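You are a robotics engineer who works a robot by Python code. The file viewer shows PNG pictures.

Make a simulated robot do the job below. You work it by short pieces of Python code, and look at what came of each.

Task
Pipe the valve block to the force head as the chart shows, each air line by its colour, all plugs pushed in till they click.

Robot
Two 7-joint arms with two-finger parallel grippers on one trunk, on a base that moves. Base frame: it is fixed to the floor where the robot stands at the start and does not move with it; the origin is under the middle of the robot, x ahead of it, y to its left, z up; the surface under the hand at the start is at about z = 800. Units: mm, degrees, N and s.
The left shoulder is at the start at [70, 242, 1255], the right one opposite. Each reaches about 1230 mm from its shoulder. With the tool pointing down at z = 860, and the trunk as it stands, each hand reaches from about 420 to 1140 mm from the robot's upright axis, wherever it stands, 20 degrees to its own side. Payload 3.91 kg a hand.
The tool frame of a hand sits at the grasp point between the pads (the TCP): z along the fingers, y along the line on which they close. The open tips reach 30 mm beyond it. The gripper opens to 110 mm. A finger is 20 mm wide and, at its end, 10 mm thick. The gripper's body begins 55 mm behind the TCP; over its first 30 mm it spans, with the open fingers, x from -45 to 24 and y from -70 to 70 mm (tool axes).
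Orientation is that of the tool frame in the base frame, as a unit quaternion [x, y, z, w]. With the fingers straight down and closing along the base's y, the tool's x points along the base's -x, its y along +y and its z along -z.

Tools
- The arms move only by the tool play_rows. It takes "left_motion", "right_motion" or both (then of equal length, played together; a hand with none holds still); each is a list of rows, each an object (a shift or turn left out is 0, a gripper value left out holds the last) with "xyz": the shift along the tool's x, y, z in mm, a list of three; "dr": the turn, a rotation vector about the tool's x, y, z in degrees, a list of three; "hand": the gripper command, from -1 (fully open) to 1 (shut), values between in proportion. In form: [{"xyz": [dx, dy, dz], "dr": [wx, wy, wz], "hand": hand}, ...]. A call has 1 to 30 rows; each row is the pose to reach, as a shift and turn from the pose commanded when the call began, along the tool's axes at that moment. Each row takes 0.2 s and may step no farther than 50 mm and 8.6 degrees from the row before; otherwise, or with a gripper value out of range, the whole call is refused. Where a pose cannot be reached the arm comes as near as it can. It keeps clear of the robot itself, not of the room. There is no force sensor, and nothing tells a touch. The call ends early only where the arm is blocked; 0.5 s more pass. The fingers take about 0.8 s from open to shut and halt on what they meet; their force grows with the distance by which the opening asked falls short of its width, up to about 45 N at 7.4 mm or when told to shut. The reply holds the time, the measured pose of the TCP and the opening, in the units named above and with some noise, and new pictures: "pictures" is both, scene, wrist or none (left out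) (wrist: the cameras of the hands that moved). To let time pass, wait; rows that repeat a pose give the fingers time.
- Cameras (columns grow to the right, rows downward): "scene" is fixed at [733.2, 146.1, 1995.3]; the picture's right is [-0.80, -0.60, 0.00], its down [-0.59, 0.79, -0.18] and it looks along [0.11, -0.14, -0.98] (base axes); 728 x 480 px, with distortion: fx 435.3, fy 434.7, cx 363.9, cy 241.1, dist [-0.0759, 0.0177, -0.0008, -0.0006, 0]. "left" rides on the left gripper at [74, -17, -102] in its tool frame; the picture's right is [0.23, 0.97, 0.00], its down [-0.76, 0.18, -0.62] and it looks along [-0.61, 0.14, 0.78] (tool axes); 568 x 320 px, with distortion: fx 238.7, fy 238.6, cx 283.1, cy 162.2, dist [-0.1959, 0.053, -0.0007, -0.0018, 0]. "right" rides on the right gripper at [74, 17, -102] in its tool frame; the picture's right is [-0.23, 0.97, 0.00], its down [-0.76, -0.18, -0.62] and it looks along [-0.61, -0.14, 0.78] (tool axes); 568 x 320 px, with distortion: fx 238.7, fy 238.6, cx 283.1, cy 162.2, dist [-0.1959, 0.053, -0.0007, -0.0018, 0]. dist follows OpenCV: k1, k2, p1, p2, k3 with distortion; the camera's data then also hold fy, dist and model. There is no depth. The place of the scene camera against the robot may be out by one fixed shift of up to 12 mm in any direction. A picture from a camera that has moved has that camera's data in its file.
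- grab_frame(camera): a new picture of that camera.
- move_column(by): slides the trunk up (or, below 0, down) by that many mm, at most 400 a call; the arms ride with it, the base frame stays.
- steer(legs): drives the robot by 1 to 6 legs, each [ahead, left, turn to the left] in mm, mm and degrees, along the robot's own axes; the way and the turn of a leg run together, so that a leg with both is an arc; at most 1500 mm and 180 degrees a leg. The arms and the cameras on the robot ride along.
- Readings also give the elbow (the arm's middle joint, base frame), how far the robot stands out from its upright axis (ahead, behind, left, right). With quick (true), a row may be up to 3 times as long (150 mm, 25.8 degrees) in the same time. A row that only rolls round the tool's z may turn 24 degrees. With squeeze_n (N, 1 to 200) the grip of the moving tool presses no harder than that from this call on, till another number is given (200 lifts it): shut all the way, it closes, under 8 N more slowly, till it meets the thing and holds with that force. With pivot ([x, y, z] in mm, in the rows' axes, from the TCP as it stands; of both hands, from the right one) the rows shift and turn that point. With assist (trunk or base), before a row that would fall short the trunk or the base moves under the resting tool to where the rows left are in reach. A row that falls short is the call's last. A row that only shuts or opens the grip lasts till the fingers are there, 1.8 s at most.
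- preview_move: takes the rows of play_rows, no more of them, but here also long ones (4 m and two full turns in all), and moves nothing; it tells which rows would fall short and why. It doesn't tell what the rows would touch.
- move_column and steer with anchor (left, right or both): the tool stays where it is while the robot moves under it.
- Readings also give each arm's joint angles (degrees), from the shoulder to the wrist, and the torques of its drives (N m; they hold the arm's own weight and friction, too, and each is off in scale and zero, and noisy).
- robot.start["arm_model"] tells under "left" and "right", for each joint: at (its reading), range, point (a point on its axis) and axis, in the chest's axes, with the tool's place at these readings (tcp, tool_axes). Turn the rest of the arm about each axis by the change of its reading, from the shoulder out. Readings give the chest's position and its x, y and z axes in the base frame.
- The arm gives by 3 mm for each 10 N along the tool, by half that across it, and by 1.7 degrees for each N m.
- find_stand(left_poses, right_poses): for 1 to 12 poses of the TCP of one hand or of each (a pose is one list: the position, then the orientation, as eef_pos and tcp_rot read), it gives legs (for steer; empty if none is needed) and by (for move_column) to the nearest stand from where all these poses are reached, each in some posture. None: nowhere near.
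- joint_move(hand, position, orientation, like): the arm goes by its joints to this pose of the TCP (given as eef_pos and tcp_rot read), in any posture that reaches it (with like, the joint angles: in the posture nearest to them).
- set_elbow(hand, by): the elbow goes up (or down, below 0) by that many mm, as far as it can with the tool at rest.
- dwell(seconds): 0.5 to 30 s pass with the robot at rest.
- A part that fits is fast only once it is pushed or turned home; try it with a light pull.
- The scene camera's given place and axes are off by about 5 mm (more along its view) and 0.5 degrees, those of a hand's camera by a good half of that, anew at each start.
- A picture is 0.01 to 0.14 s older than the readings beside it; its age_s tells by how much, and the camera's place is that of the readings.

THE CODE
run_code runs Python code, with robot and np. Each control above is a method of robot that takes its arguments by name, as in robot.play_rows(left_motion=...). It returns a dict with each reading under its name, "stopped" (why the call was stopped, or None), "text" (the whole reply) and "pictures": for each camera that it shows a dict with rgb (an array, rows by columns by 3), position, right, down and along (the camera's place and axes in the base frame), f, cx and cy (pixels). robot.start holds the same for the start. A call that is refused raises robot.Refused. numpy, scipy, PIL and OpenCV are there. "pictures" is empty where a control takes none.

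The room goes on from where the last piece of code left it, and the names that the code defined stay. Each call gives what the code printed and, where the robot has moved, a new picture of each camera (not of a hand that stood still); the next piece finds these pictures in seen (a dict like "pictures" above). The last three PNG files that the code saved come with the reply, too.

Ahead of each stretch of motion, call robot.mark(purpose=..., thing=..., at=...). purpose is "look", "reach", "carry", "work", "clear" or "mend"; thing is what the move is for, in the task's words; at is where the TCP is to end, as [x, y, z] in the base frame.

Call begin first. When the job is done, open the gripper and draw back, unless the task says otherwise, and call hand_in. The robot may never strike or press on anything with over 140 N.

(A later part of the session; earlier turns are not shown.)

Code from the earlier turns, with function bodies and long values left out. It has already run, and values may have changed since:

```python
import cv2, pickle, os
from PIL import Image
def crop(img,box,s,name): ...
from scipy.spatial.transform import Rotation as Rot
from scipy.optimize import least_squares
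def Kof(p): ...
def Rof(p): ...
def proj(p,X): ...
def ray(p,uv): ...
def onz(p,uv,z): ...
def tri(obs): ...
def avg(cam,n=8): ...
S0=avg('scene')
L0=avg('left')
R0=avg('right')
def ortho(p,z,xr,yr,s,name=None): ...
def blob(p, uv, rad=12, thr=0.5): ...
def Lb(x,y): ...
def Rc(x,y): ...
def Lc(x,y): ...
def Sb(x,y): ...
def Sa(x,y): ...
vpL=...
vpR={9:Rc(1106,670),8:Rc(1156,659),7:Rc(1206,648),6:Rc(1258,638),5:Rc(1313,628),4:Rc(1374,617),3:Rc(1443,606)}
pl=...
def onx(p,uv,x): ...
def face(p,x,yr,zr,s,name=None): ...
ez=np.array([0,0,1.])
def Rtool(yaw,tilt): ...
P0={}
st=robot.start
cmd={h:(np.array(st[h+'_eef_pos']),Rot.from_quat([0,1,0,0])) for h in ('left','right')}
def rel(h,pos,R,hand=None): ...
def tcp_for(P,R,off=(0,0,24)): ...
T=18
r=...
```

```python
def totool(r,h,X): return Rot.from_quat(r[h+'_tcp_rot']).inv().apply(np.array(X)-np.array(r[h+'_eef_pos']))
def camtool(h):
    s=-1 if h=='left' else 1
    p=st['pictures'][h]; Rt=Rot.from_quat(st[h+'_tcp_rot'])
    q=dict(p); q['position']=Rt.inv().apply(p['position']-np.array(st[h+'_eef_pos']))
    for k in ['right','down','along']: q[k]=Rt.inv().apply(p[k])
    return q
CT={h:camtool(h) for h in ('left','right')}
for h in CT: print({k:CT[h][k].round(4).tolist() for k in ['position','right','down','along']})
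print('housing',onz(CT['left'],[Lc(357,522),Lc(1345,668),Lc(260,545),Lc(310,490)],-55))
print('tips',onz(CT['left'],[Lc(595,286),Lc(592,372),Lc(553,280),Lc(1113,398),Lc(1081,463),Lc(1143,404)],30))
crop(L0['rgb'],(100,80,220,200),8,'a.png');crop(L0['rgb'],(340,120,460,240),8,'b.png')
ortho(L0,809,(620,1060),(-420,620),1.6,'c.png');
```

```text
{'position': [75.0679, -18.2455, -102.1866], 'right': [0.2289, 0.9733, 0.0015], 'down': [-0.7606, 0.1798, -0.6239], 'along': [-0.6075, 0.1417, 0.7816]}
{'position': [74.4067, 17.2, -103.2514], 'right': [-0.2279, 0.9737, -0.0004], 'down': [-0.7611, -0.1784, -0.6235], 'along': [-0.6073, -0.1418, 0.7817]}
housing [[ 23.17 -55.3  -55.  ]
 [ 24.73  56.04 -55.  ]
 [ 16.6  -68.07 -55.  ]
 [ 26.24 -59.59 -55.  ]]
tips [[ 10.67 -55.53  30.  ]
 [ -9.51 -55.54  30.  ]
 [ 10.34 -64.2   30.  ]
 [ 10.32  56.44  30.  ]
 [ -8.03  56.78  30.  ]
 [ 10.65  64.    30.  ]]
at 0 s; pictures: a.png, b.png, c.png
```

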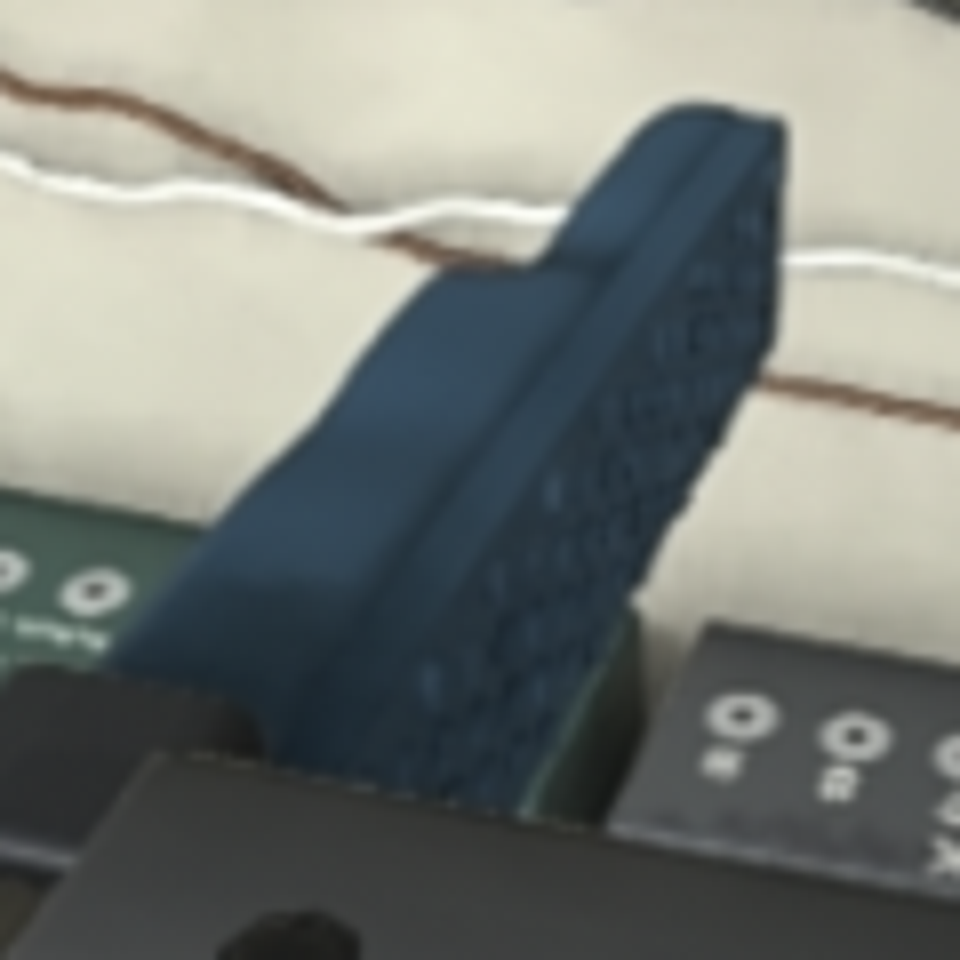

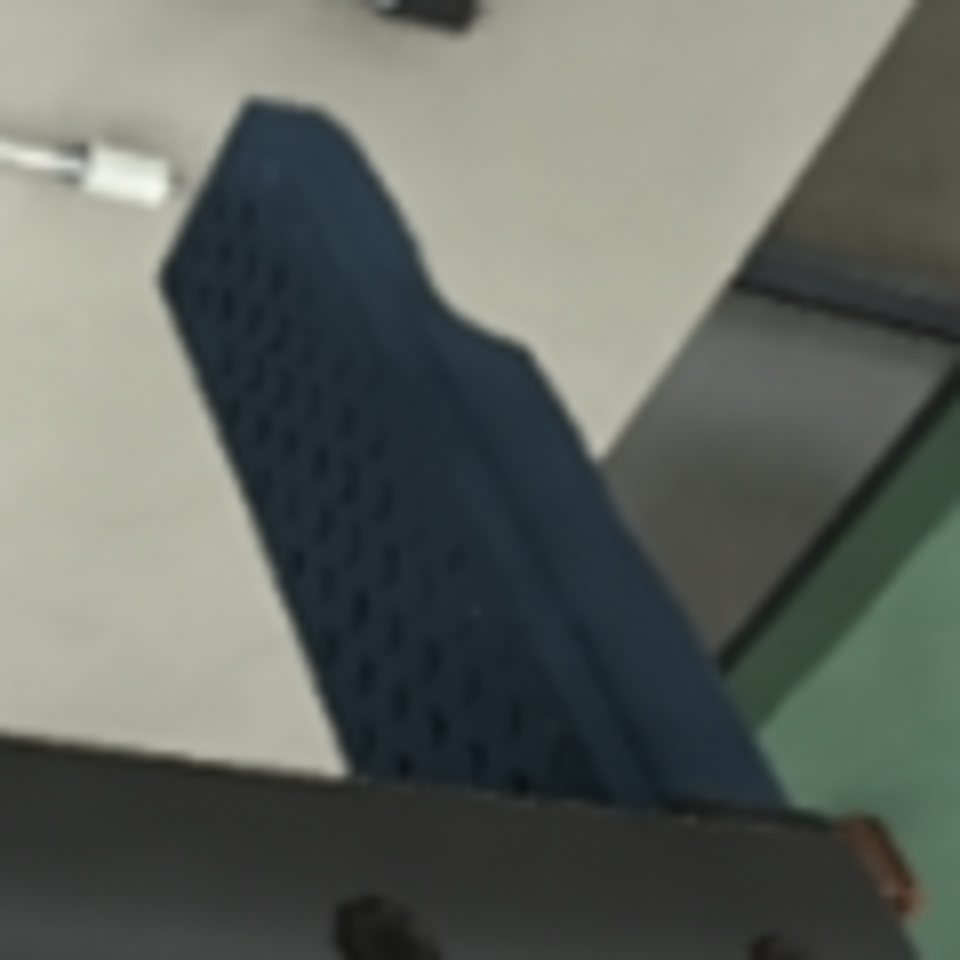

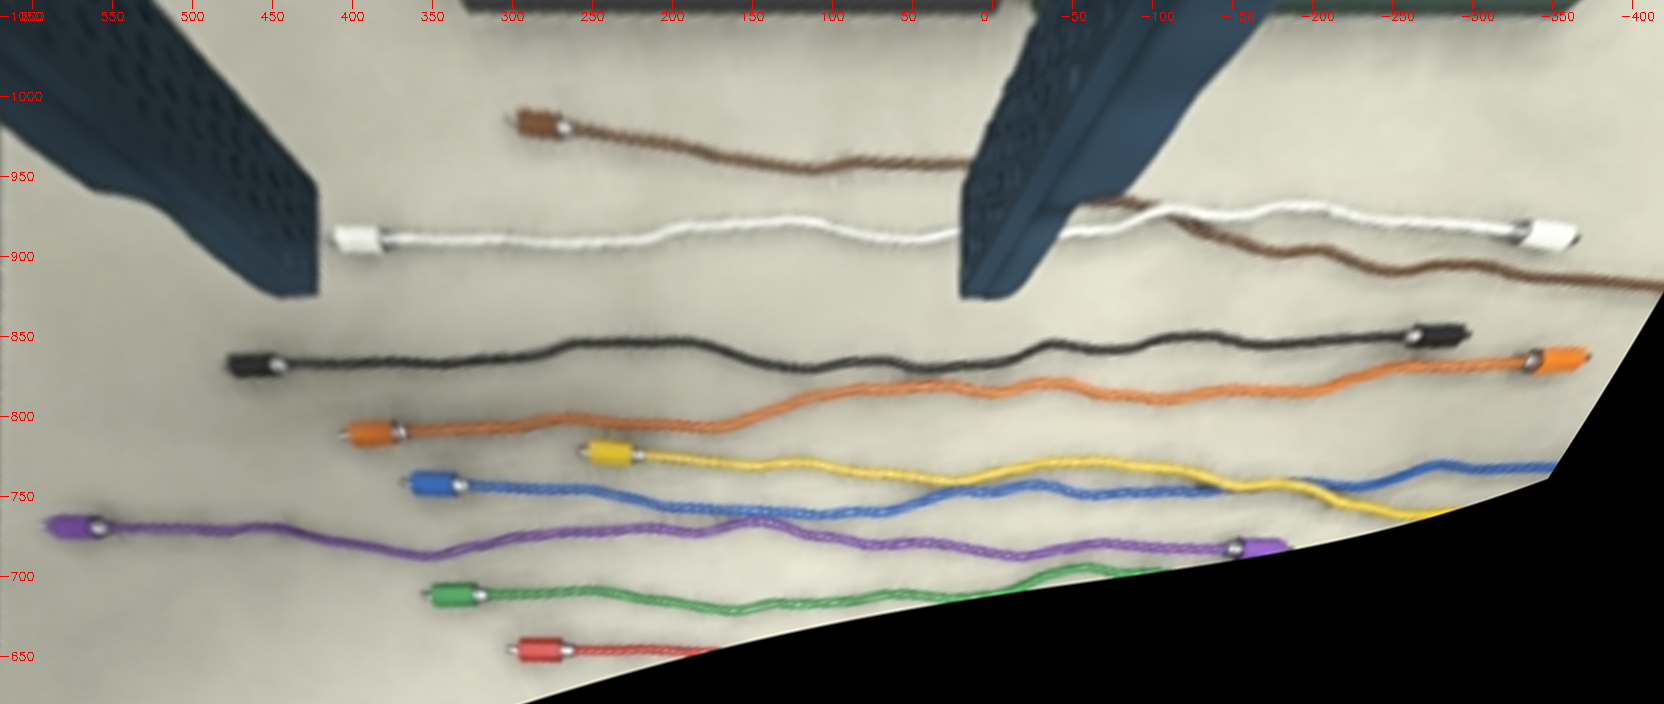

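```python
from scipy.interpolate import CubicSpline, PchipInterpolator
from scipy.spatial.transform import Slerp
grip={'left':-1.0,'right':-1.0}
def W(w): return float(np.clip(1-2*w/110.,-1,1))
LOG=[];VIEWS=[]
def dense(h,wps,n=400):
    p0,R0_=cmd[h]
    P=[p0]+[np.array(w[0],float) for w in wps]; Rs=[R0_]+[w[1] for w in wps]
    G=[grip[h]]
    for w in wps: G.append(G[-1] if len(w)<3 or w[2] is None else w[2])
    d=[max(np.linalg.norm(P[i+1]-P[i])/45,np.degrees((Rs[i].inv()*Rs[i+1]).magnitude())/8,1e-3) for i in range(len(wps))]
    s=np.r_[0,np.cumsum(d)]; t=np.linspace(0,s[-1],n)
    Pd=PchipInterpolator(s,np.array(P))(t) if len(P)>2 else P[0]+np.outer(t/s[-1],P[1]-P[0])
    Rd=Slerp(s,Rot.concatenate(Rs))(np.clip(t,0,s[-1])); Gd=np.interp(t,s,G)
    c=np.r_[0,np.cumsum(np.maximum(np.maximum(np.linalg.norm(np.diff(Pd,axis=0),axis=1)/45,np.degrees((Rd[:-1].inv()*Rd[1:]).magnitude())/8),1e-9))]
    return Pd,Rd,Gd,c
def prof(n):
    w=np.ones(n)
    if n>=3: w[0]=0.6;w[-1]=0.45
    if n>=6: w[-2]=0.8; w[-1]=0.35
    return np.cumsum(w)/w.sum(),w.sum()
def plan(left=None,right=None,nmin=1):
    D={h:dense(h,w) for h,w in (('left',left),('right',right)) if w}
    L=max(d[3][-1] for d in D.values()); n=max(1,nmin)
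    while prof(n)[1]<L: n+=1
    f=prof(n)[0]; rows={};ends={}
    for h,(Pd,Rd,Gd,c) in D.items():
        rows[h]=[]
        for fi in f:
            i=int(np.clip(np.searchsorted(c,fi*c[-1]-1e-12),0,len(c)-1))
            if fi>0.9999: i=len(c)-1
            rows[h].append(rel(h,Pd[i],Rd[i],Gd[i]))
        ends[h]=(Pd[-1],Rd[-1],Gd[-1])
    return rows,ends
def report(r,hs=('left','right')):
    print('t',r['t'],'stopped:',r['stopped'])
    for h in hs:
        e=np.array(r[h+'_eef_pos']); Rm=Rot.from_quat(r[h+'_tcp_rot'])
        print(h,'pos',e,'err',e-cmd[h][0],'rot err',(Rm*cmd[h][1].inv()).as_rotvec(degrees=True),'w',r[h+'_grip_width'],'q',r[h+'_joint angles'],'tq',r[h+'_joint torques'])
def go(left=None,right=None,nmin=1,**kw):
    global last
    rows,ends=plan(left,right,nmin)
    r=robot.play_rows(**{h+'_motion':v for h,v in rows.items()},**kw)
    for h,e in ends.items(): cmd[h]=(e[0],e[1]); grip[h]=e[2]
    last=r; LOG.append(r); report(r,list(rows))
    if r['stopped']: print(r['text'])
    return r
def snap(tag,hs=('left','right'),n=5):
    o={}
    for h in hs:
        p=avg(h,n); p['tag']=tag;p['h']=h;p['cmd']=cmd.get(h); p['read']=last; del p['all']; VIEWS.append(p); o[h]=p
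    return o
last=st
for h,p in (('left',L0),('right',R0)): p['tag']='start';p['h']=h;p['read']=st;p['cmd']=cmd[h];VIEWS.append(p)
T=18
robot.mark(purpose='reach',thing='brown air line, both plugs',at=[982,275,832])
r=go(left=[([880,215,1000],Rtool(25,12),W(60))],right=[([830,-400,990],Rtool(-12,14),W(60))])
V=snap('A'); print(r['text'])
for h in V: print(V[h]['position'],totool(r,h,V[h]['position']))
crop(V['left']['rgb'],(0,0,568,240),3,'a.png');crop(V['right']['rgb'],(0,0,568,240),3,'b.png')
face(V['right'],1057.5,(-400,0),(790,910),4,'c.png');
```

```text
t 2.6 stopped: None
left pos [ 877.2  215.8 1002.9] err [-2.8  0.8  2.9] rot err [ 0.28  0.07 -0.11] w 60.6 q [78.7, 41.2, -80.2, 94.1, -110.5, 89.9, -103.3] tq [50.18, 2.71, 19.46, 2.91, 0.09, -0.21, -0.05]
right pos [ 829.1 -398.5  990.9] err [-0.9  1.5  0.9] rot err [-0.04  0.03  0.08] w 60.4 q [59.8, 55.4, -56.8, 100.7, -116.4, 90.9, -130.1] tq [48.51, 5.77, 18.36, 5.8, -0.64, 0.12, 0.09]
t: 2.6
left_eef_pos: [877.2, 215.8, 1002.9]
left_tcp_rot: [-0.214, 0.971, 0.025, 0.102]
left_grip_width: 60.6
left_joint angles: [78.7, 41.2, -80.2, 94.1, -110.5, 89.9, -103.3]
left_joint torques: [50.18, 2.71, 19.46, 2.91, 0.09, -0.21, -0.05]
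left_elbow: [490.6, 571.5, 1179.1]
right_eef_pos: [829.1, -398.5, 990.9]
right_tcp_rot: [0.103, 0.987, -0.013, 0.121]
right_grip_width: 60.4
right_joint angles: [59.8, 55.4, -56.8, 100.7, -116.4, 90.9, -130.1]
right_joint torques: [48.51, 5.77, 18.36, 5.8, -0.64, 0.12, 0.09]
right_elbow: [367.9, -669.1, 1105.9]
left joints allow a turn about the tool's z of: [70.0, -290.0]
right joints allow a turn about the tool's z of: [320.0, -40.0]
trunk travel left (down, up): [-700.0, 240.0]
robot x, y, heading: [1.5, 1.4, -0.0]
stands out: [913.0, 270.0, 659.0, 768.0]
chest position: [12.7, -1.2, 1254.7]
chest axes: [[1.0, 0.0, -0.01], [0.0, 1.0, 0.0011], [0.01, -0.0011, 0.9999]]
[ 800.5  161.1 1086.6] [  73.06  -16.93 -101.28]
[ 739.5 -362.1 1073.7] [  72.36   17.05 -103.36]
at 3 s; pictures: scene, right, left, a.png, b.png, c.png
```

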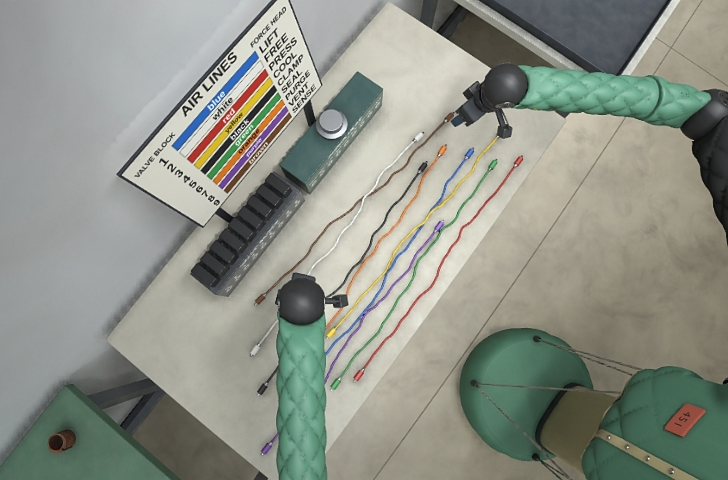

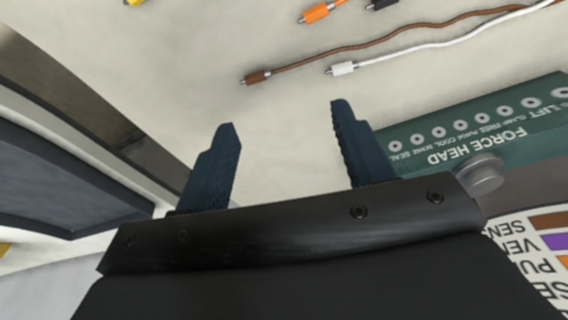

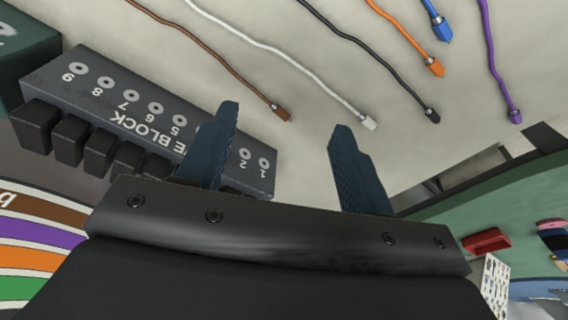

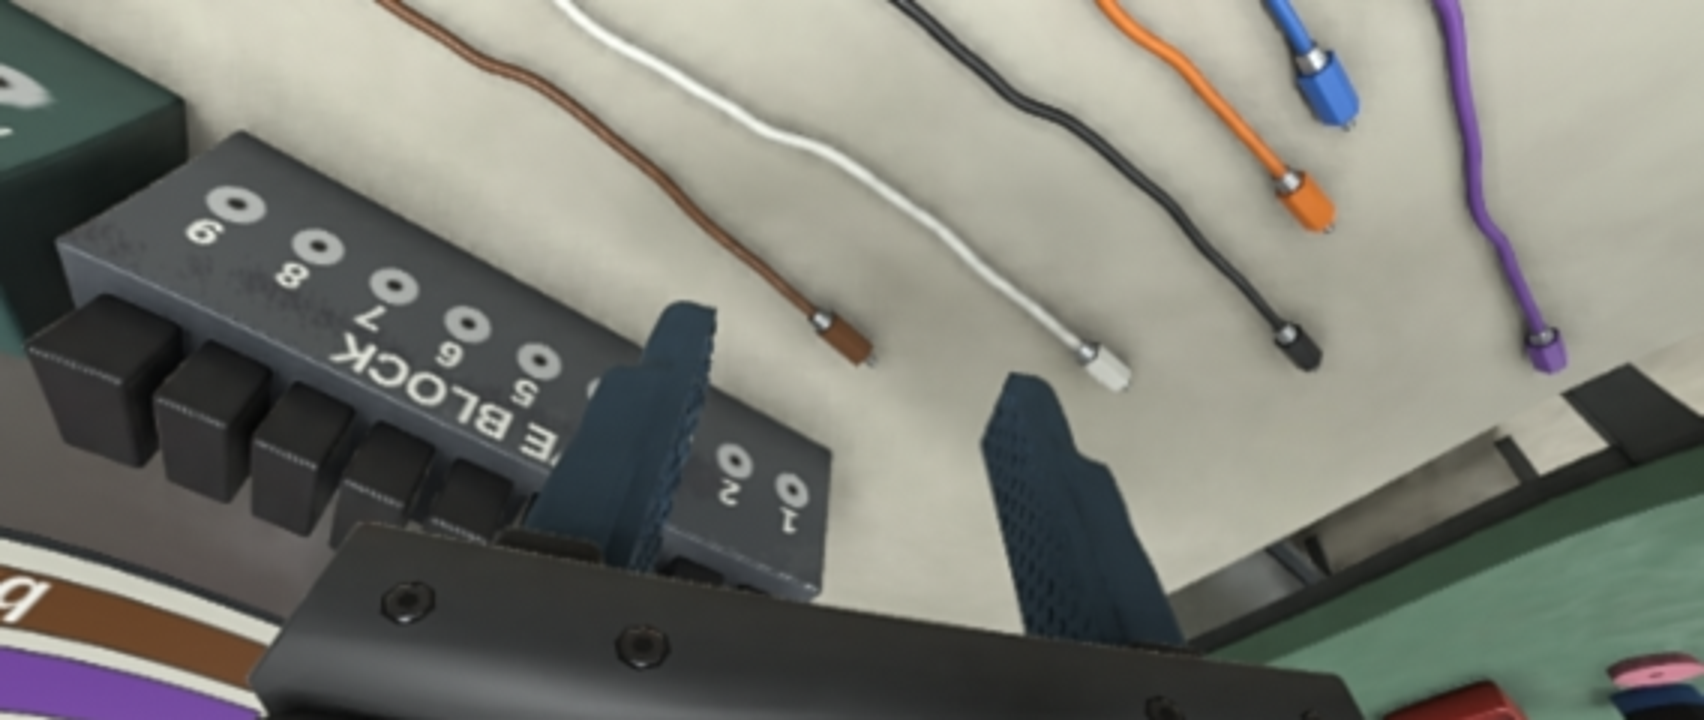

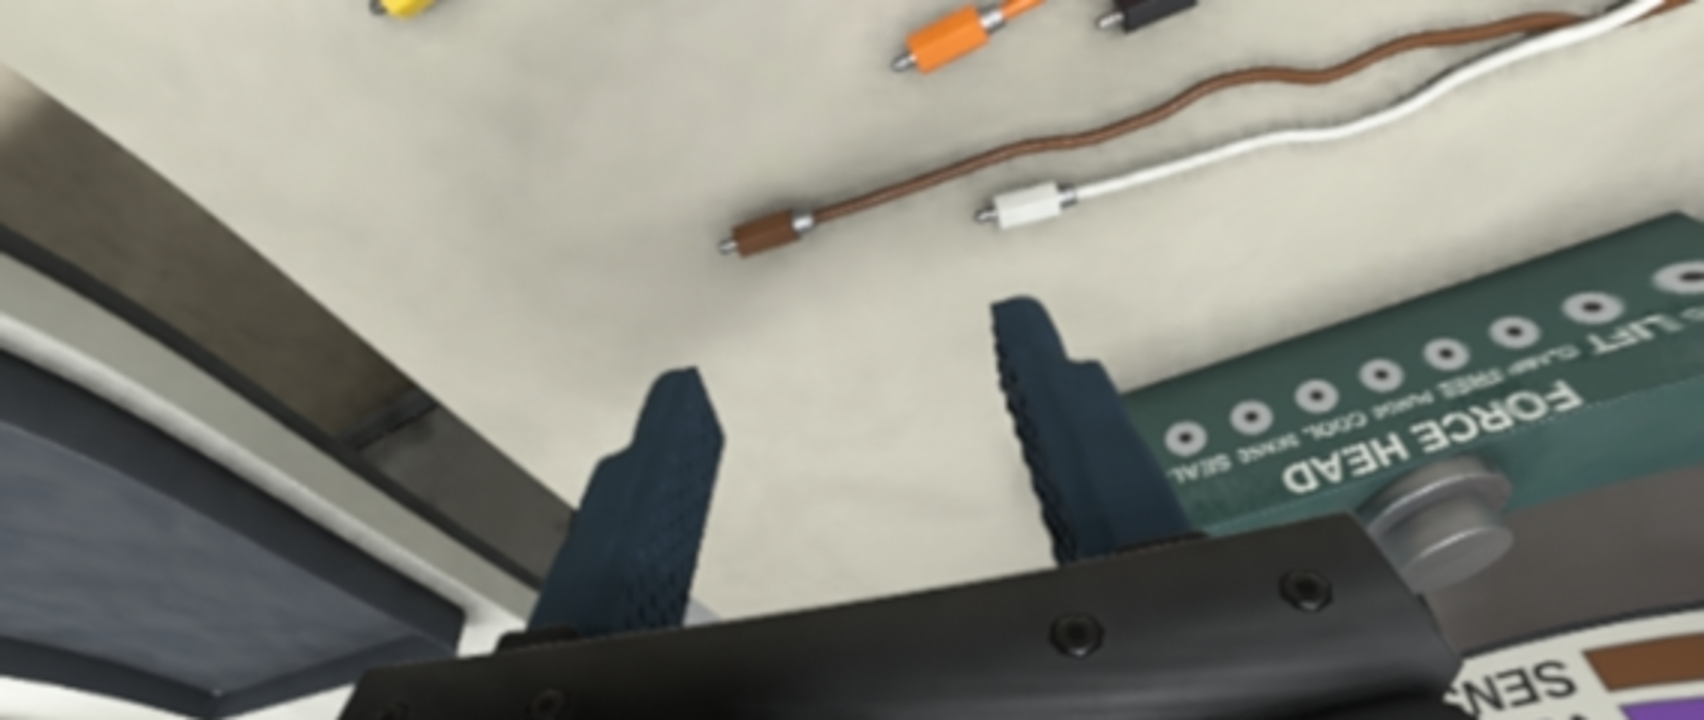

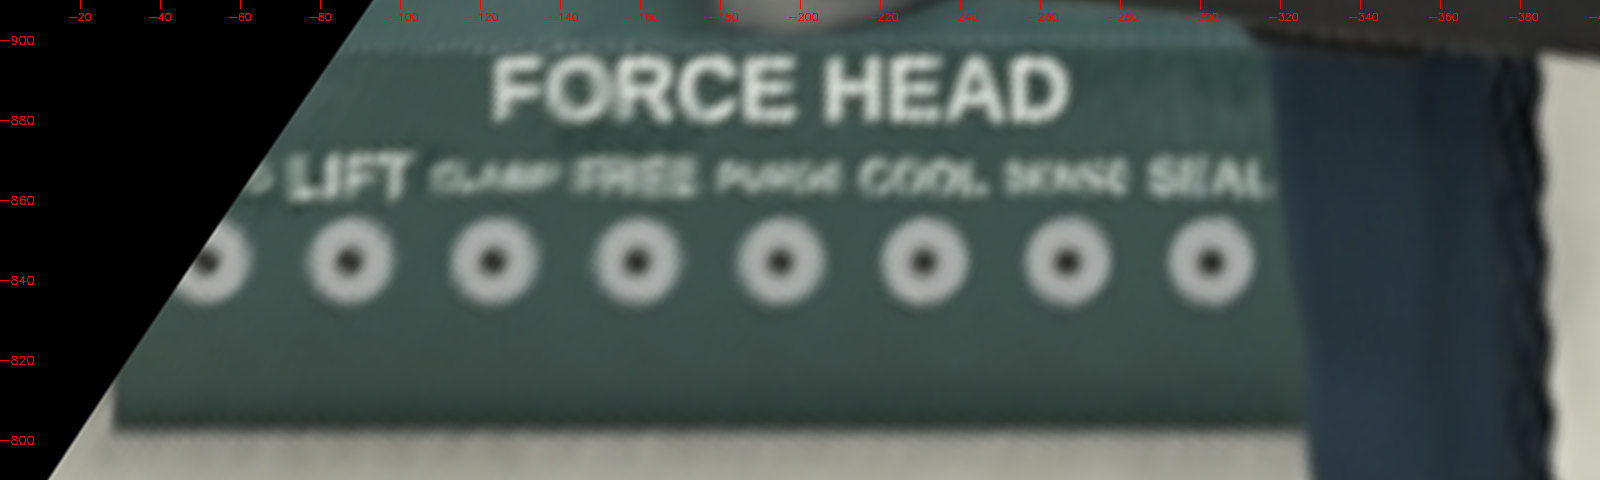

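```python
NAMES=['PRESS','LIFT','CLAMP','FREE','PURGE','COOL','SENSE','SEAL','VENT']
CH={'blue':(1,'LIFT'),'white':(2,'FREE'),'red':(3,'PRESS'),'yellow':(4,'COOL'),'black':(5,'CLAMP'),'green':(6,'SEAL'),'orange':(7,'PURGE'),'purple':(8,'VENT'),'brown':(9,'SENSE')}
PP=np.array([1057.5,163.4,844.2,1057.5,-195.5,844.2,36.])
def port(k,pp=None):
    pp=PP if pp is None else pp
    if isinstance(k,str): return np.array([pp[3],pp[4]-(NAMES.index(k)-4)*pp[6],pp[5]])
    return np.array([pp[0],pp[1]-(k-5)*pp[6],pp[2]])
ALLP=list(range(1,10))+NAMES
def patch(p,C,half,s):
    a=np.arange(-half*s,half*s+1)/s
    Y,Z=np.meshgrid(C[1]-a,C[2]-a); P=np.c_[np.full(Y.size,C[0]),Y.ravel(),Z.ravel()]
    uv=proj(p,P).astype(np.float32)
    return cv2.remap(p['rgb'].astype(np.float32),uv[:,0].reshape(Y.shape),uv[:,1].reshape(Y.shape),cv2.INTER_CUBIC)
def findport(p,C,srch=5):
    s=4; Xc=(C-p['position'])@Rof(p).T
    if Xc[2]<30 or abs(Xc[0]/Xc[2])>1.5 or abs(Xc[1]/Xc[2])>0.9: return None
    uv=proj(p,C)[0]
    if not(8<uv[0]<560 and 8<uv[1]<312): return None
    g=patch(p,C,13+srch,s).mean(2)
    a=np.arange(-13*s,13*s+1)/s; rr=np.hypot(*np.meshgrid(a,a))
    t=((rr<10.8)&(rr>3.3)).astype(np.float32); t=cv2.GaussianBlur(t,(0,0),max(1.5,s*Xc[2]/238*0.8))
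    m=cv2.matchTemplate(g,t,cv2.TM_CCOEFF_NORMED); _,sc_,_,(u,v)=cv2.minMaxLoc(m)
    if not(0<u<m.shape[1]-1 and 0<v<m.shape[0]-1): return None
    du=(m[v,u-1]-m[v,u+1])/(2*(m[v,u-1]-2*m[v,u]+m[v,u+1])); dv=(m[v-1,u]-m[v+1,u])/(2*(m[v-1,u]-2*m[v,u]+m[v+1,u]))
    Q=C+np.array([0,srch-(u+du)/s,srch-(v+dv)/s])
    return proj(p,Q)[0],sc_,Q-C
for p in VIEWS:
    p['ports']={}
    for k in ALLP:
        f=findport(p,port(k),7)
        if f and f[1]>0.8: p['ports'][k]=f[0]; print(p['tag'],p['h'],k,round(f[1],2),f[2])
for p in VIEWS:
    h=p['h'];r=p['read'];Rt=Rot.from_quat(r[h+'_tcp_rot'])
    print(h,np.round(Rt.inv().apply(p['position']-np.array(r[h+'_eef_pos'])),2), (p['cmd'][1].inv().apply(Rof(p))).round(4).tolist(), p['cmd'][1].inv().apply(p['position']-p['cmd'][0]))
def zoom(p,box,s):
    im=Image.fromarray(p['rgb']).crop(box); return np.array(im.resize((im.width*s,im.height*s),Image.BICUBIC))
Image.fromarray(np.hstack([zoom(VIEWS[2],(205,90,255,160),10),zoom(VIEWS[2],(315,110,365,180),10),zoom(VIEWS[2],(400,0,470,70),10)])).save('a.png')
Image.fromarray(np.hstack([zoom(VIEWS[3],(205,110,255,180),10),zoom(VIEWS[3],(315,90,365,160),10),zoom(VIEWS[3],(285,0,355,70),10)])).save('b.png')
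Image.fromarray(np.hstack([zoom(VIEWS[1],(170,115,230,185),10),zoom(VIEWS[1],(355,80,415,150),10)])).save('c.png')
```

```text
start left 1 0.98 [ 0.   -0.83  0.85]
start left 2 0.98 [ 0.   -0.58  0.83]
start left 3 0.99 [ 0.   -0.51  0.7 ]
start left 4 0.98 [ 0.   -0.37  0.41]
start left 5 0.99 [ 0.   -0.14  0.44]
start left 6 0.98 [0.   0.04 0.24]
start left 7 0.99 [0.   0.1  0.23]
start left 8 0.98 [0.   0.23 0.06]
start left 9 0.99 [ 0.    0.31 -0.02]
start left PURGE 0.96 [ 0.   -0.8  -0.81]
start left COOL 0.98 [ 0.   -0.94 -1.06]
start left SENSE 0.95 [ 0.   -0.93 -0.91]
start left SEAL 0.97 [ 0.   -1.24 -1.39]
start left VENT 0.96 [ 0.   -1.37 -1.42]
start right 4 0.94 [ 0.    0.79 -0.85]
start right 5 0.94 [ 0.    0.65 -0.44]
start right 6 0.96 [ 0.    0.75 -0.74]
start right 7 0.95 [ 0.    0.74 -0.49]
start right 8 0.97 [ 0.    0.86 -0.91]
start right 9 0.96 [ 0.    0.72 -0.44]
A left 1 0.98 [0.   0.23 2.24]
A left 2 0.98 [0.   0.72 2.1 ]
A left 5 0.98 [0.   2.06 1.93]
A left 6 0.98 [0.   2.4  1.84]
A left 7 0.98 [0.   2.74 1.8 ]
A left 8 0.98 [0.   3.09 1.72]
A left 9 0.98 [0.   3.32 1.63]
A right LIFT 0.98 [ 0.   -0.04  0.78]
A right CLAMP 0.98 [0.   0.06 0.72]
A right FREE 0.99 [0.   0.19 0.67]
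A right PURGE 0.99 [0.   0.37 0.63]
A right COOL 0.99 [0.   0.5  0.58]
A right SENSE 0.99 [0.   0.64 0.61]
A right SEAL 0.99 [0.   0.8  0.63]
left [  75.07  -18.25 -102.19] [[0.227, 0.9739, -0.001], [-0.7622, 0.177, -0.6227], [-0.6062, 0.1421, 0.7825]] [  74.9  -18.3 -102.3]
right [  74.41   17.2  -103.25] [[-0.2279, 0.9737, 0.0001], [-0.7624, -0.1784, -0.6221], [-0.6057, -0.1418, 0.783]] [  74.2   17.2 -103.4]
left [  73.06  -16.93 -101.28] [[0.2247, 0.9744, -0.0031], [-0.7618, 0.1737, -0.6241], [-0.6076, 0.1426, 0.7814]] [  74.75  -15.25 -104.42]
right [  72.36   17.05 -103.36] [[-0.2261, 0.9741, 0.001], [-0.7634, -0.1765, -0.6214], [-0.6051, -0.1413, 0.7835]] [  73.29   18.26 -104.54]
at 3 s; pictures: a.png, b.png, c.png
```

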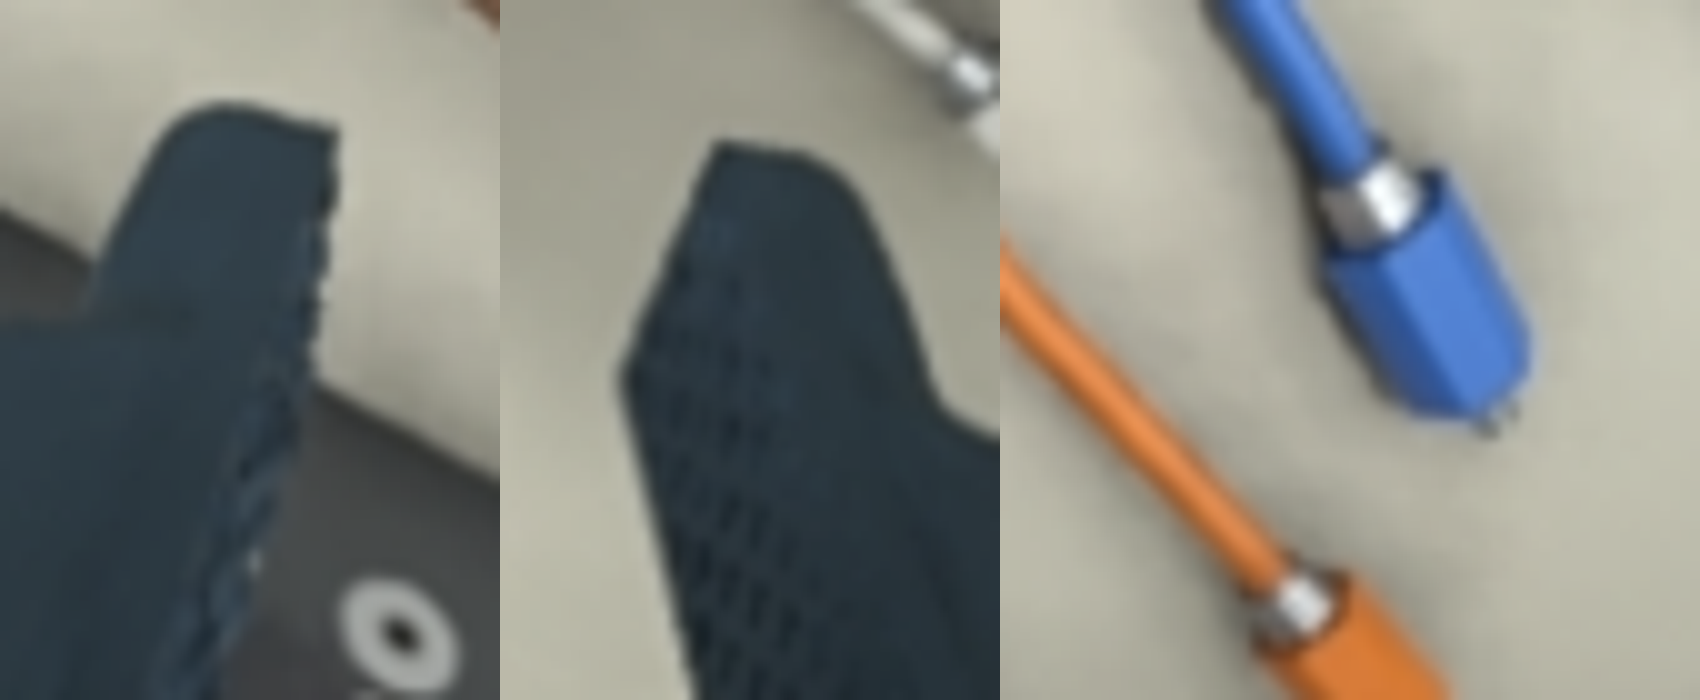

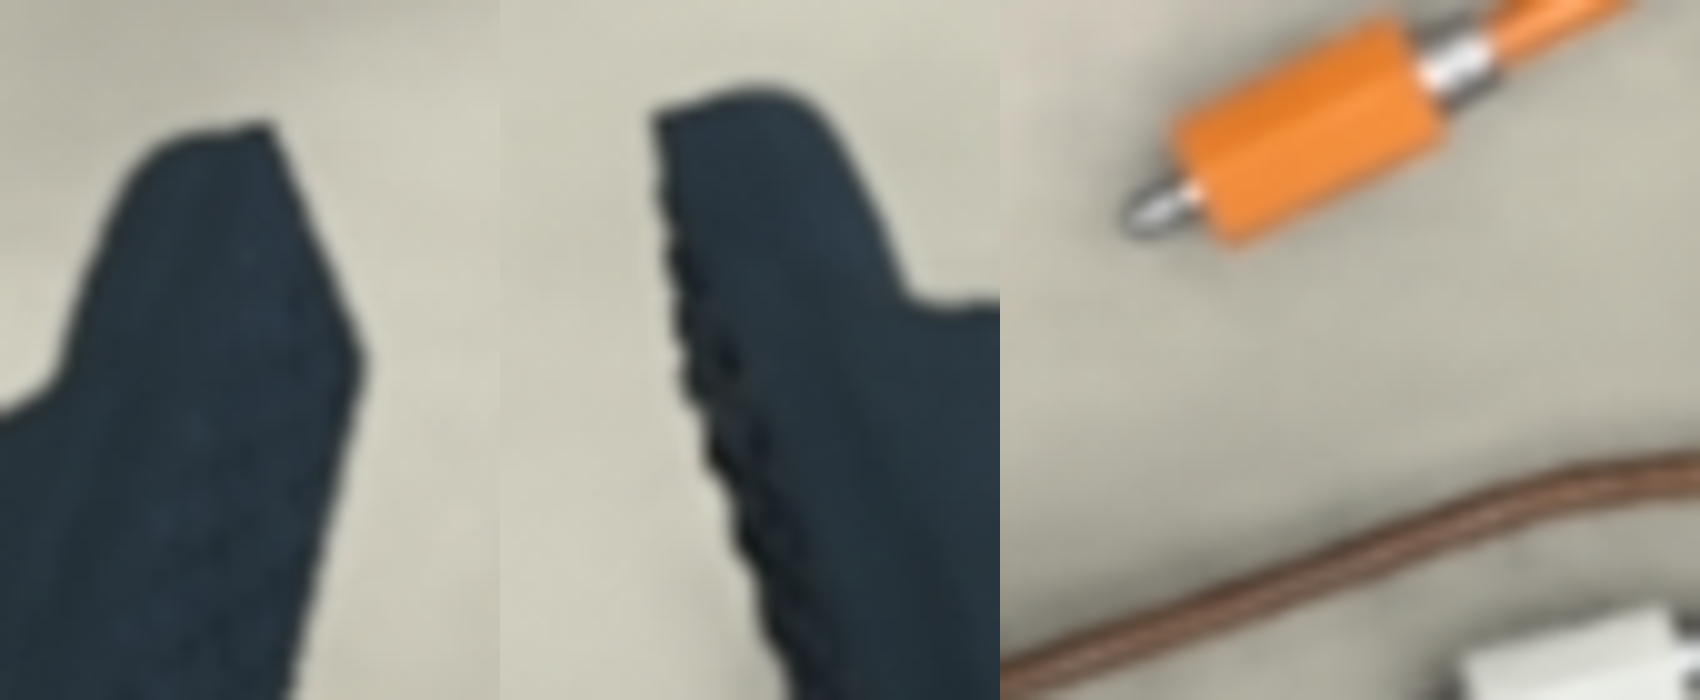

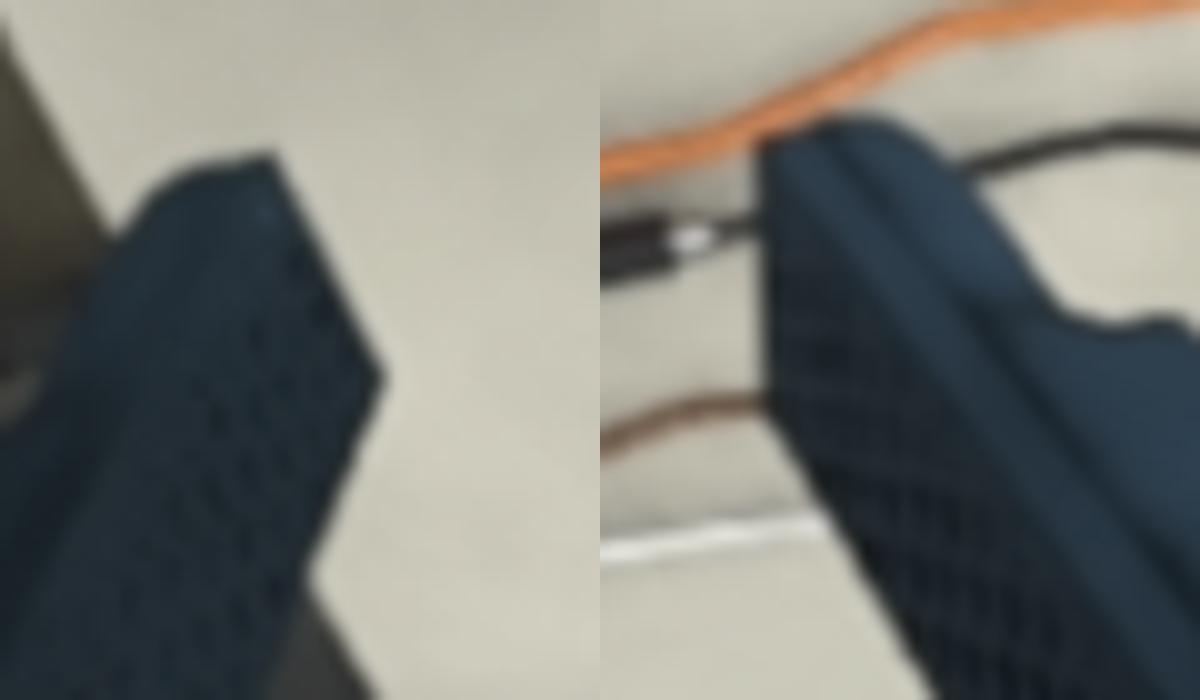

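```python
def ortn(M):
    u,s,vt=np.linalg.svd(np.array(M,float)); return u@vt
MNT={'left':(np.array([74,-17,-102.]),ortn([[0.2278,0.9737,0],[-0.7615,0.178,-0.623],[-0.6068,0.142,0.782]])),
     'right':(np.array([74,17,-102.]),ortn([[-0.2278,0.9737,0],[-0.7615,-0.178,-0.623],[-0.6068,-0.142,0.782]]))}
DEL={'left':np.zeros(6),'right':np.zeros(6)}
def tcp_of(p):
    t,M=MNT[p['h']]; Rt=Rof(p).T@M   # tool->base
    return p['position']-Rt@t,Rot.from_matrix(Rt)
def mk(p,pos,R):
    q={k:p[k] for k in ('f','fy','cx','cy','dist','rgb','h')}; q['position']=pos;q['right'],q['down'],q['along']=R; return q
def ctool(p,D=None):
    d=(DEL if D is None else D)[p['h']]; t,M=MNT[p['h']]
    return mk(p,t+d[:3],Rot.from_rotvec(d[3:],degrees=True).apply(M))
def cal(p,D=None):
    c=ctool(p,D); pos,Rt=tcp_of(p)
    return mk(p,pos+Rt.apply(c['position']),Rt.apply(Rof(c)))
def zp(x0,y0,s,x,y): return (x0+(x+.5)/s-.5,y0+(y+.5)/s-.5)
# fingertip corners: (view, pixel, x side(+1 rear,-1 front), y side, opening)
FT=[(0,zp(100,80,8,786,120),1,-1,110.2),(0,zp(100,80,8,777,345),-1,-1,110.2),(0,zp(340,120,8,247,97),1,1,110.2),(0,zp(340,120,8,157,277),-1,1,110.2),
(2,zp(205,90,10,340,127),1,-1,60.5),(2,zp(315,110,10,217,140),1,1,60.5),(2,zp(315,110,10,116,378),-1,1,60.5),
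(3,zp(205,110,10,272,119),1,-1,60.5),(3,zp(205,110,10,368,358),-1,-1,60.5),(3,zp(315,90,10,149,111),1,1,60.5),
(1,zp(170,115,10,274,148),1,-1,110.2),(1,zp(170,115,10,388,378),-1,-1,110.2),(1,zp(355,80,10,156,140),1,1,110.2),(1,zp(355,80,10,165,408),-1,1,110.2)]
PTS={}  # name -> [(view index, pixel)]
def bundle(verbose=True,sig=0.15,views=None):
    global PP,DEL,FG
    vs=[p for p in (views or VIEWS) if p.get('ports')]
    names=list(PTS)
    def un(x): return {'left':x[:6],'right':x[6:12]},x[12:19],x[19:23],x[23:].reshape(-1,3)
    def res(x,parts=False):
        D,pp,fg,X=un(x); o=[];
        for p in vs:
            ks=list(p['ports']); o.append(((proj(cal(p,D),[port(k,pp) for k in ks])-np.array([p['ports'][k] for k in ks]))/sig).ravel())
        f=np.concatenate([(proj(ctool(VIEWS[i],D),[fg[0] if sx>0 else fg[1],sy*(w/2+fg[3]),fg[2]])[0]-uv)/0.4 for i,uv,sx,sy,w in FT])
        g=[(proj(cal(VIEWS[i],D),X[j])[0]-uv)/0.4 for j,n in enumerate(names) for i,uv in PTS[n]]
        g=np.concatenate(g) if g else np.zeros(0)
        pr=np.r_[D['left'][:3]/2,D['left'][3:]/.25,D['right'][:3]/2,D['right'][3:]/.25,(fg-[10,-10,30,0])/[.7,.7,.7,.5],(pp[6]-36)/0.02,(pp[0]-pp[3])/0.1,(pp[2]-pp[5])/0.1]
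        if parts: return o,f,g
        return np.concatenate(o+[f,g,pr])
    X0=[tri([(VIEWS[i],uv) for i,uv in PTS[n]])[0] for n in names]
    x0=np.r_[DEL['left'],DEL['right'],PP,10,-10,30,0,np.ravel(X0)]
    s=least_squares(res,x0,loss='soft_l1'); DEL,PP,FG,X=un(s.x)
    if verbose:
        sd=np.sqrt(np.diag(np.linalg.inv(s.jac.T@s.jac)))
        print('DEL',DEL,'\nPP',PP,'FG',FG,'\nsd',sd[:23]); o,f,g=res(s.x,True)
        for p,e in zip(vs,o): print(p['tag'],p['h'],len(e)//2,'mean',(e.reshape(-1,2).mean(0)*sig),'rms',round(np.sqrt((e**2).mean())*sig,2))
        print('ft',f*.4); print('g',g*.4); print(dict(zip(names,X)))
bundle()
for p in VIEWS:
    pos,R=tcp_of(p); print(p['h'],pos,pos-p['cmd'][0],pos-np.array(p['read'][p['h']+'_eef_pos']),(R*p['cmd'][1].inv()).as_rotvec(degrees=True))
ortho(cal(VIEWS[3]),809,(810,940),(-490,-250),7,'a.png');ortho(cal(VIEWS[2]),809,(880,1010),(200,440),7,'b.png');
```

```text
DEL {'left': array([ 1.82, -2.76, -0.96, -0.23, -0.3 , -0.39]), 'right': array([ 0.76,  0.39, -0.91,  0.05, -0.3 ,  0.04])} 
PP [1060.28  165.25  845.23 1060.21 -194.06  845.23   36.01] FG [10.59 -8.69 29.84  1.07] 
sd [0.44 0.2  0.87 0.03 0.04 0.03 0.53 0.2  0.86 0.06 0.08 0.04 0.57 0.28 0.83 0.6  0.24 0.82 0.02 0.61 0.7  0.67 0.25]
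start left 14 mean [0.02 0.02] rms 0.06
start right 6 mean [ 0.02 -0.01] rms 0.05
A left 7 mean [-0.03 -0.04] rms 0.09
A right 7 mean [-0.    0.01] rms 0.09
ft [ 0.23  0.09  0.28 -0.73 -0.29  0.16 -0.71  0.03 -0.03  0.18 -0.16  0.07 -0.07  0.04 -0.3  -0.1  -0.02  0.17  0.44 -0.11 -0.27  0.21 -0.02  0.01  0.02 -0.48
 -0.08  0.15]
g []
{}
left [ 718.83  170.92 1181.65] [-0.97 -1.28  0.25] [-0.97 -1.28  0.25] [ 0.04  0.05 -0.04]
right [ 699.26 -392.38 1138.5 ] [-0.34  0.22  1.3 ] [-0.34  0.22  1.3 ] [ 0.02  0.08 -0.01]
left [ 878.17  216.18 1002.32] [-1.83  1.18  2.32] [ 0.97  0.38 -0.58] [ 0.21  0.07 -0.14]
right [ 830.19 -398.67  992.41] [0.19 1.33 2.41] [ 1.09 -0.17  1.51] [-0.02  0.14  0.09]
at 3 s; pictures: a.png, b.png
```

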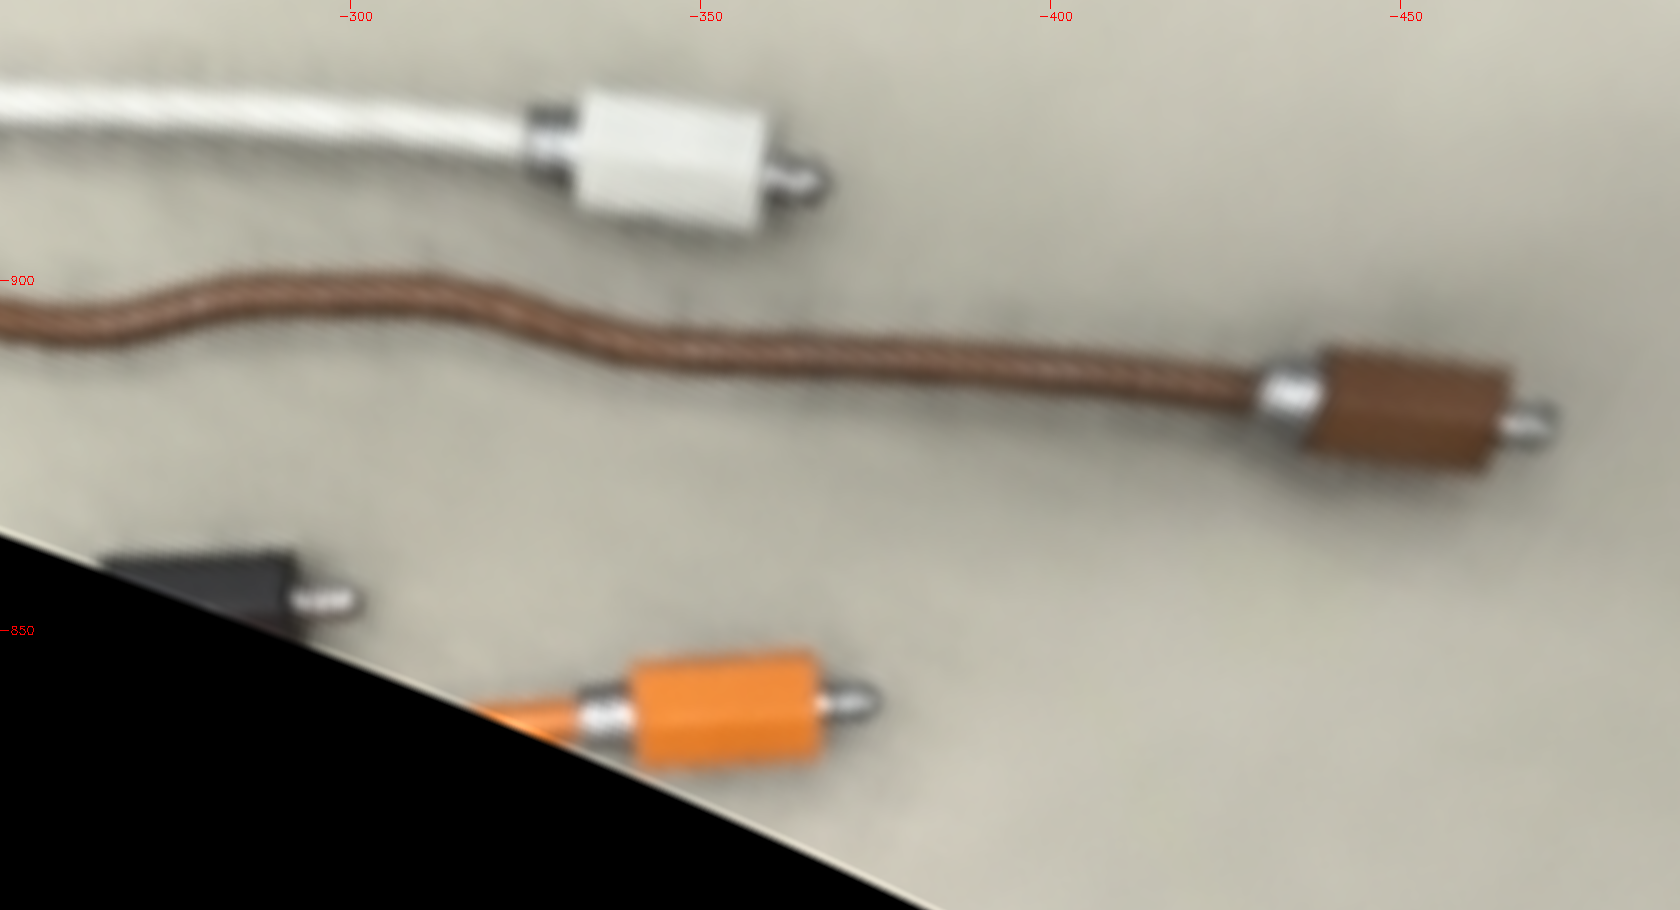

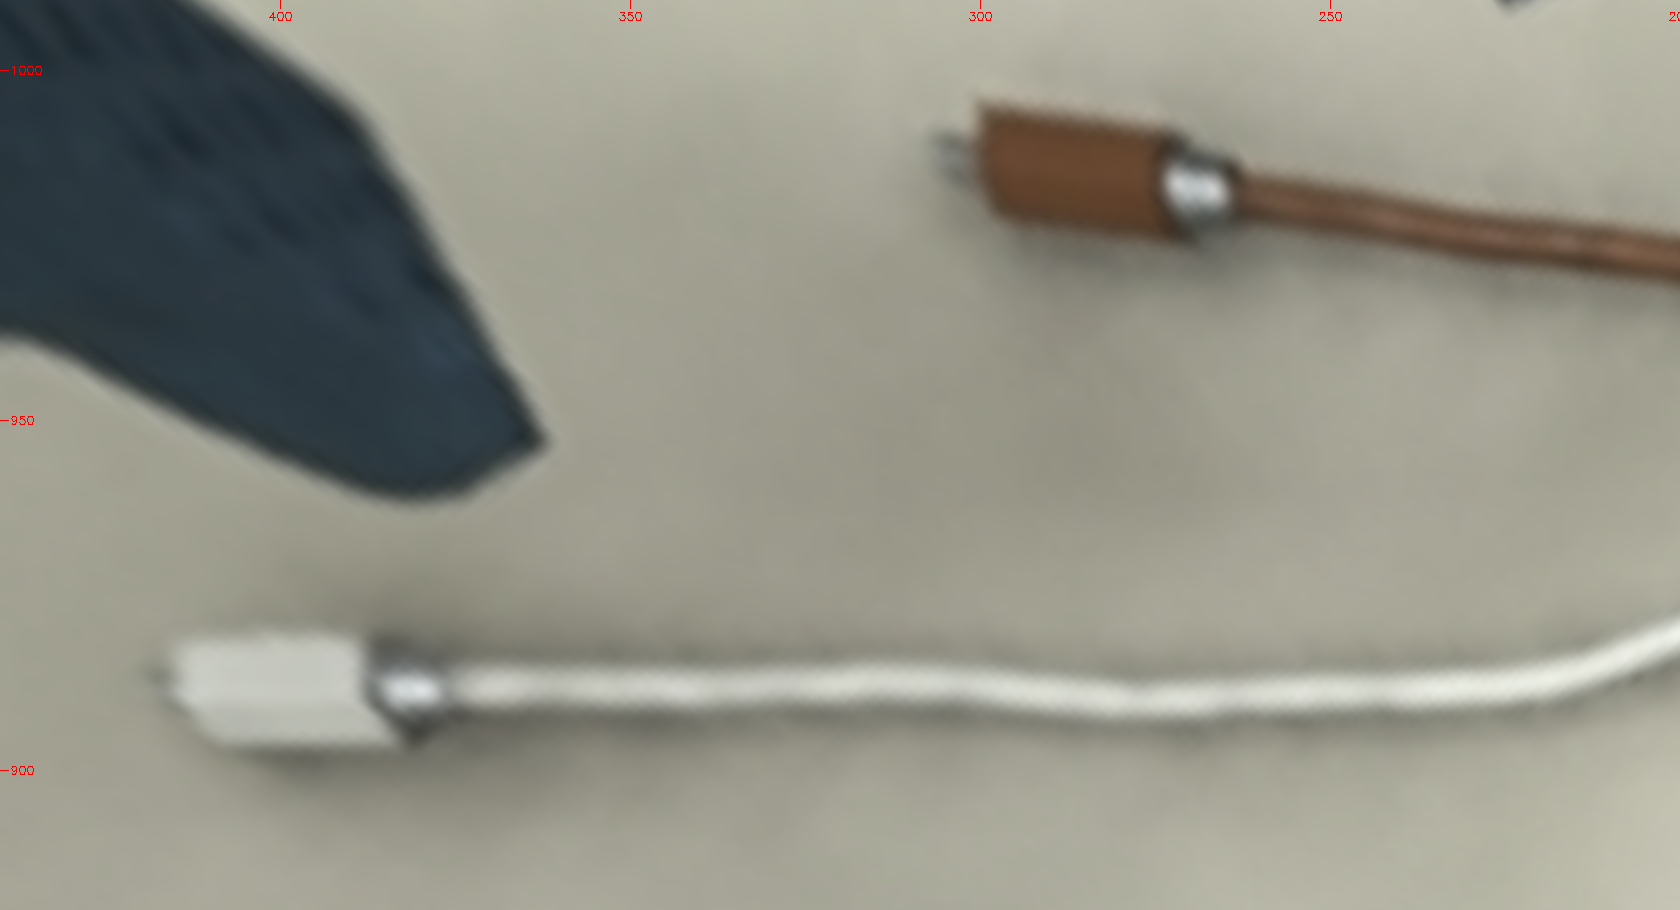

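```python
def A3(x,y): return ((x+.5)/3-.5,(y+.5)/3-.5)
cA=cal(VIEWS[2]); cR=cal(VIEWS[1]); cRA=cal(VIEWS[3]); cL=cal(VIEWS[0])
print('block corners L',onx(cA,[A3(240,131),A3(57,238),A3(831,452),A3(820,594)],1060.3))
Image.fromarray(np.vstack([face(c,1077,(-20,200),(880,960),5) for c in (cA,cR)])).save('a.png')
crop(VIEWS[3]['rgb'],(440,130,530,210),10,'b.png')
Image.fromarray(np.hstack([zoom(VIEWS[2],(0,80,90,170),8),zoom(VIEWS[1],(460,160,550,250),8)])).save('c.png')
```

```text
block corners L [[1060.3    -1.61  804.48]
 [1060.3    -2.92  899.1 ]
 [1060.3   332.61  804.12]
 [1060.3   332.82  900.9 ]]
at 3 s; pictures: a.png, b.png, c.png
```

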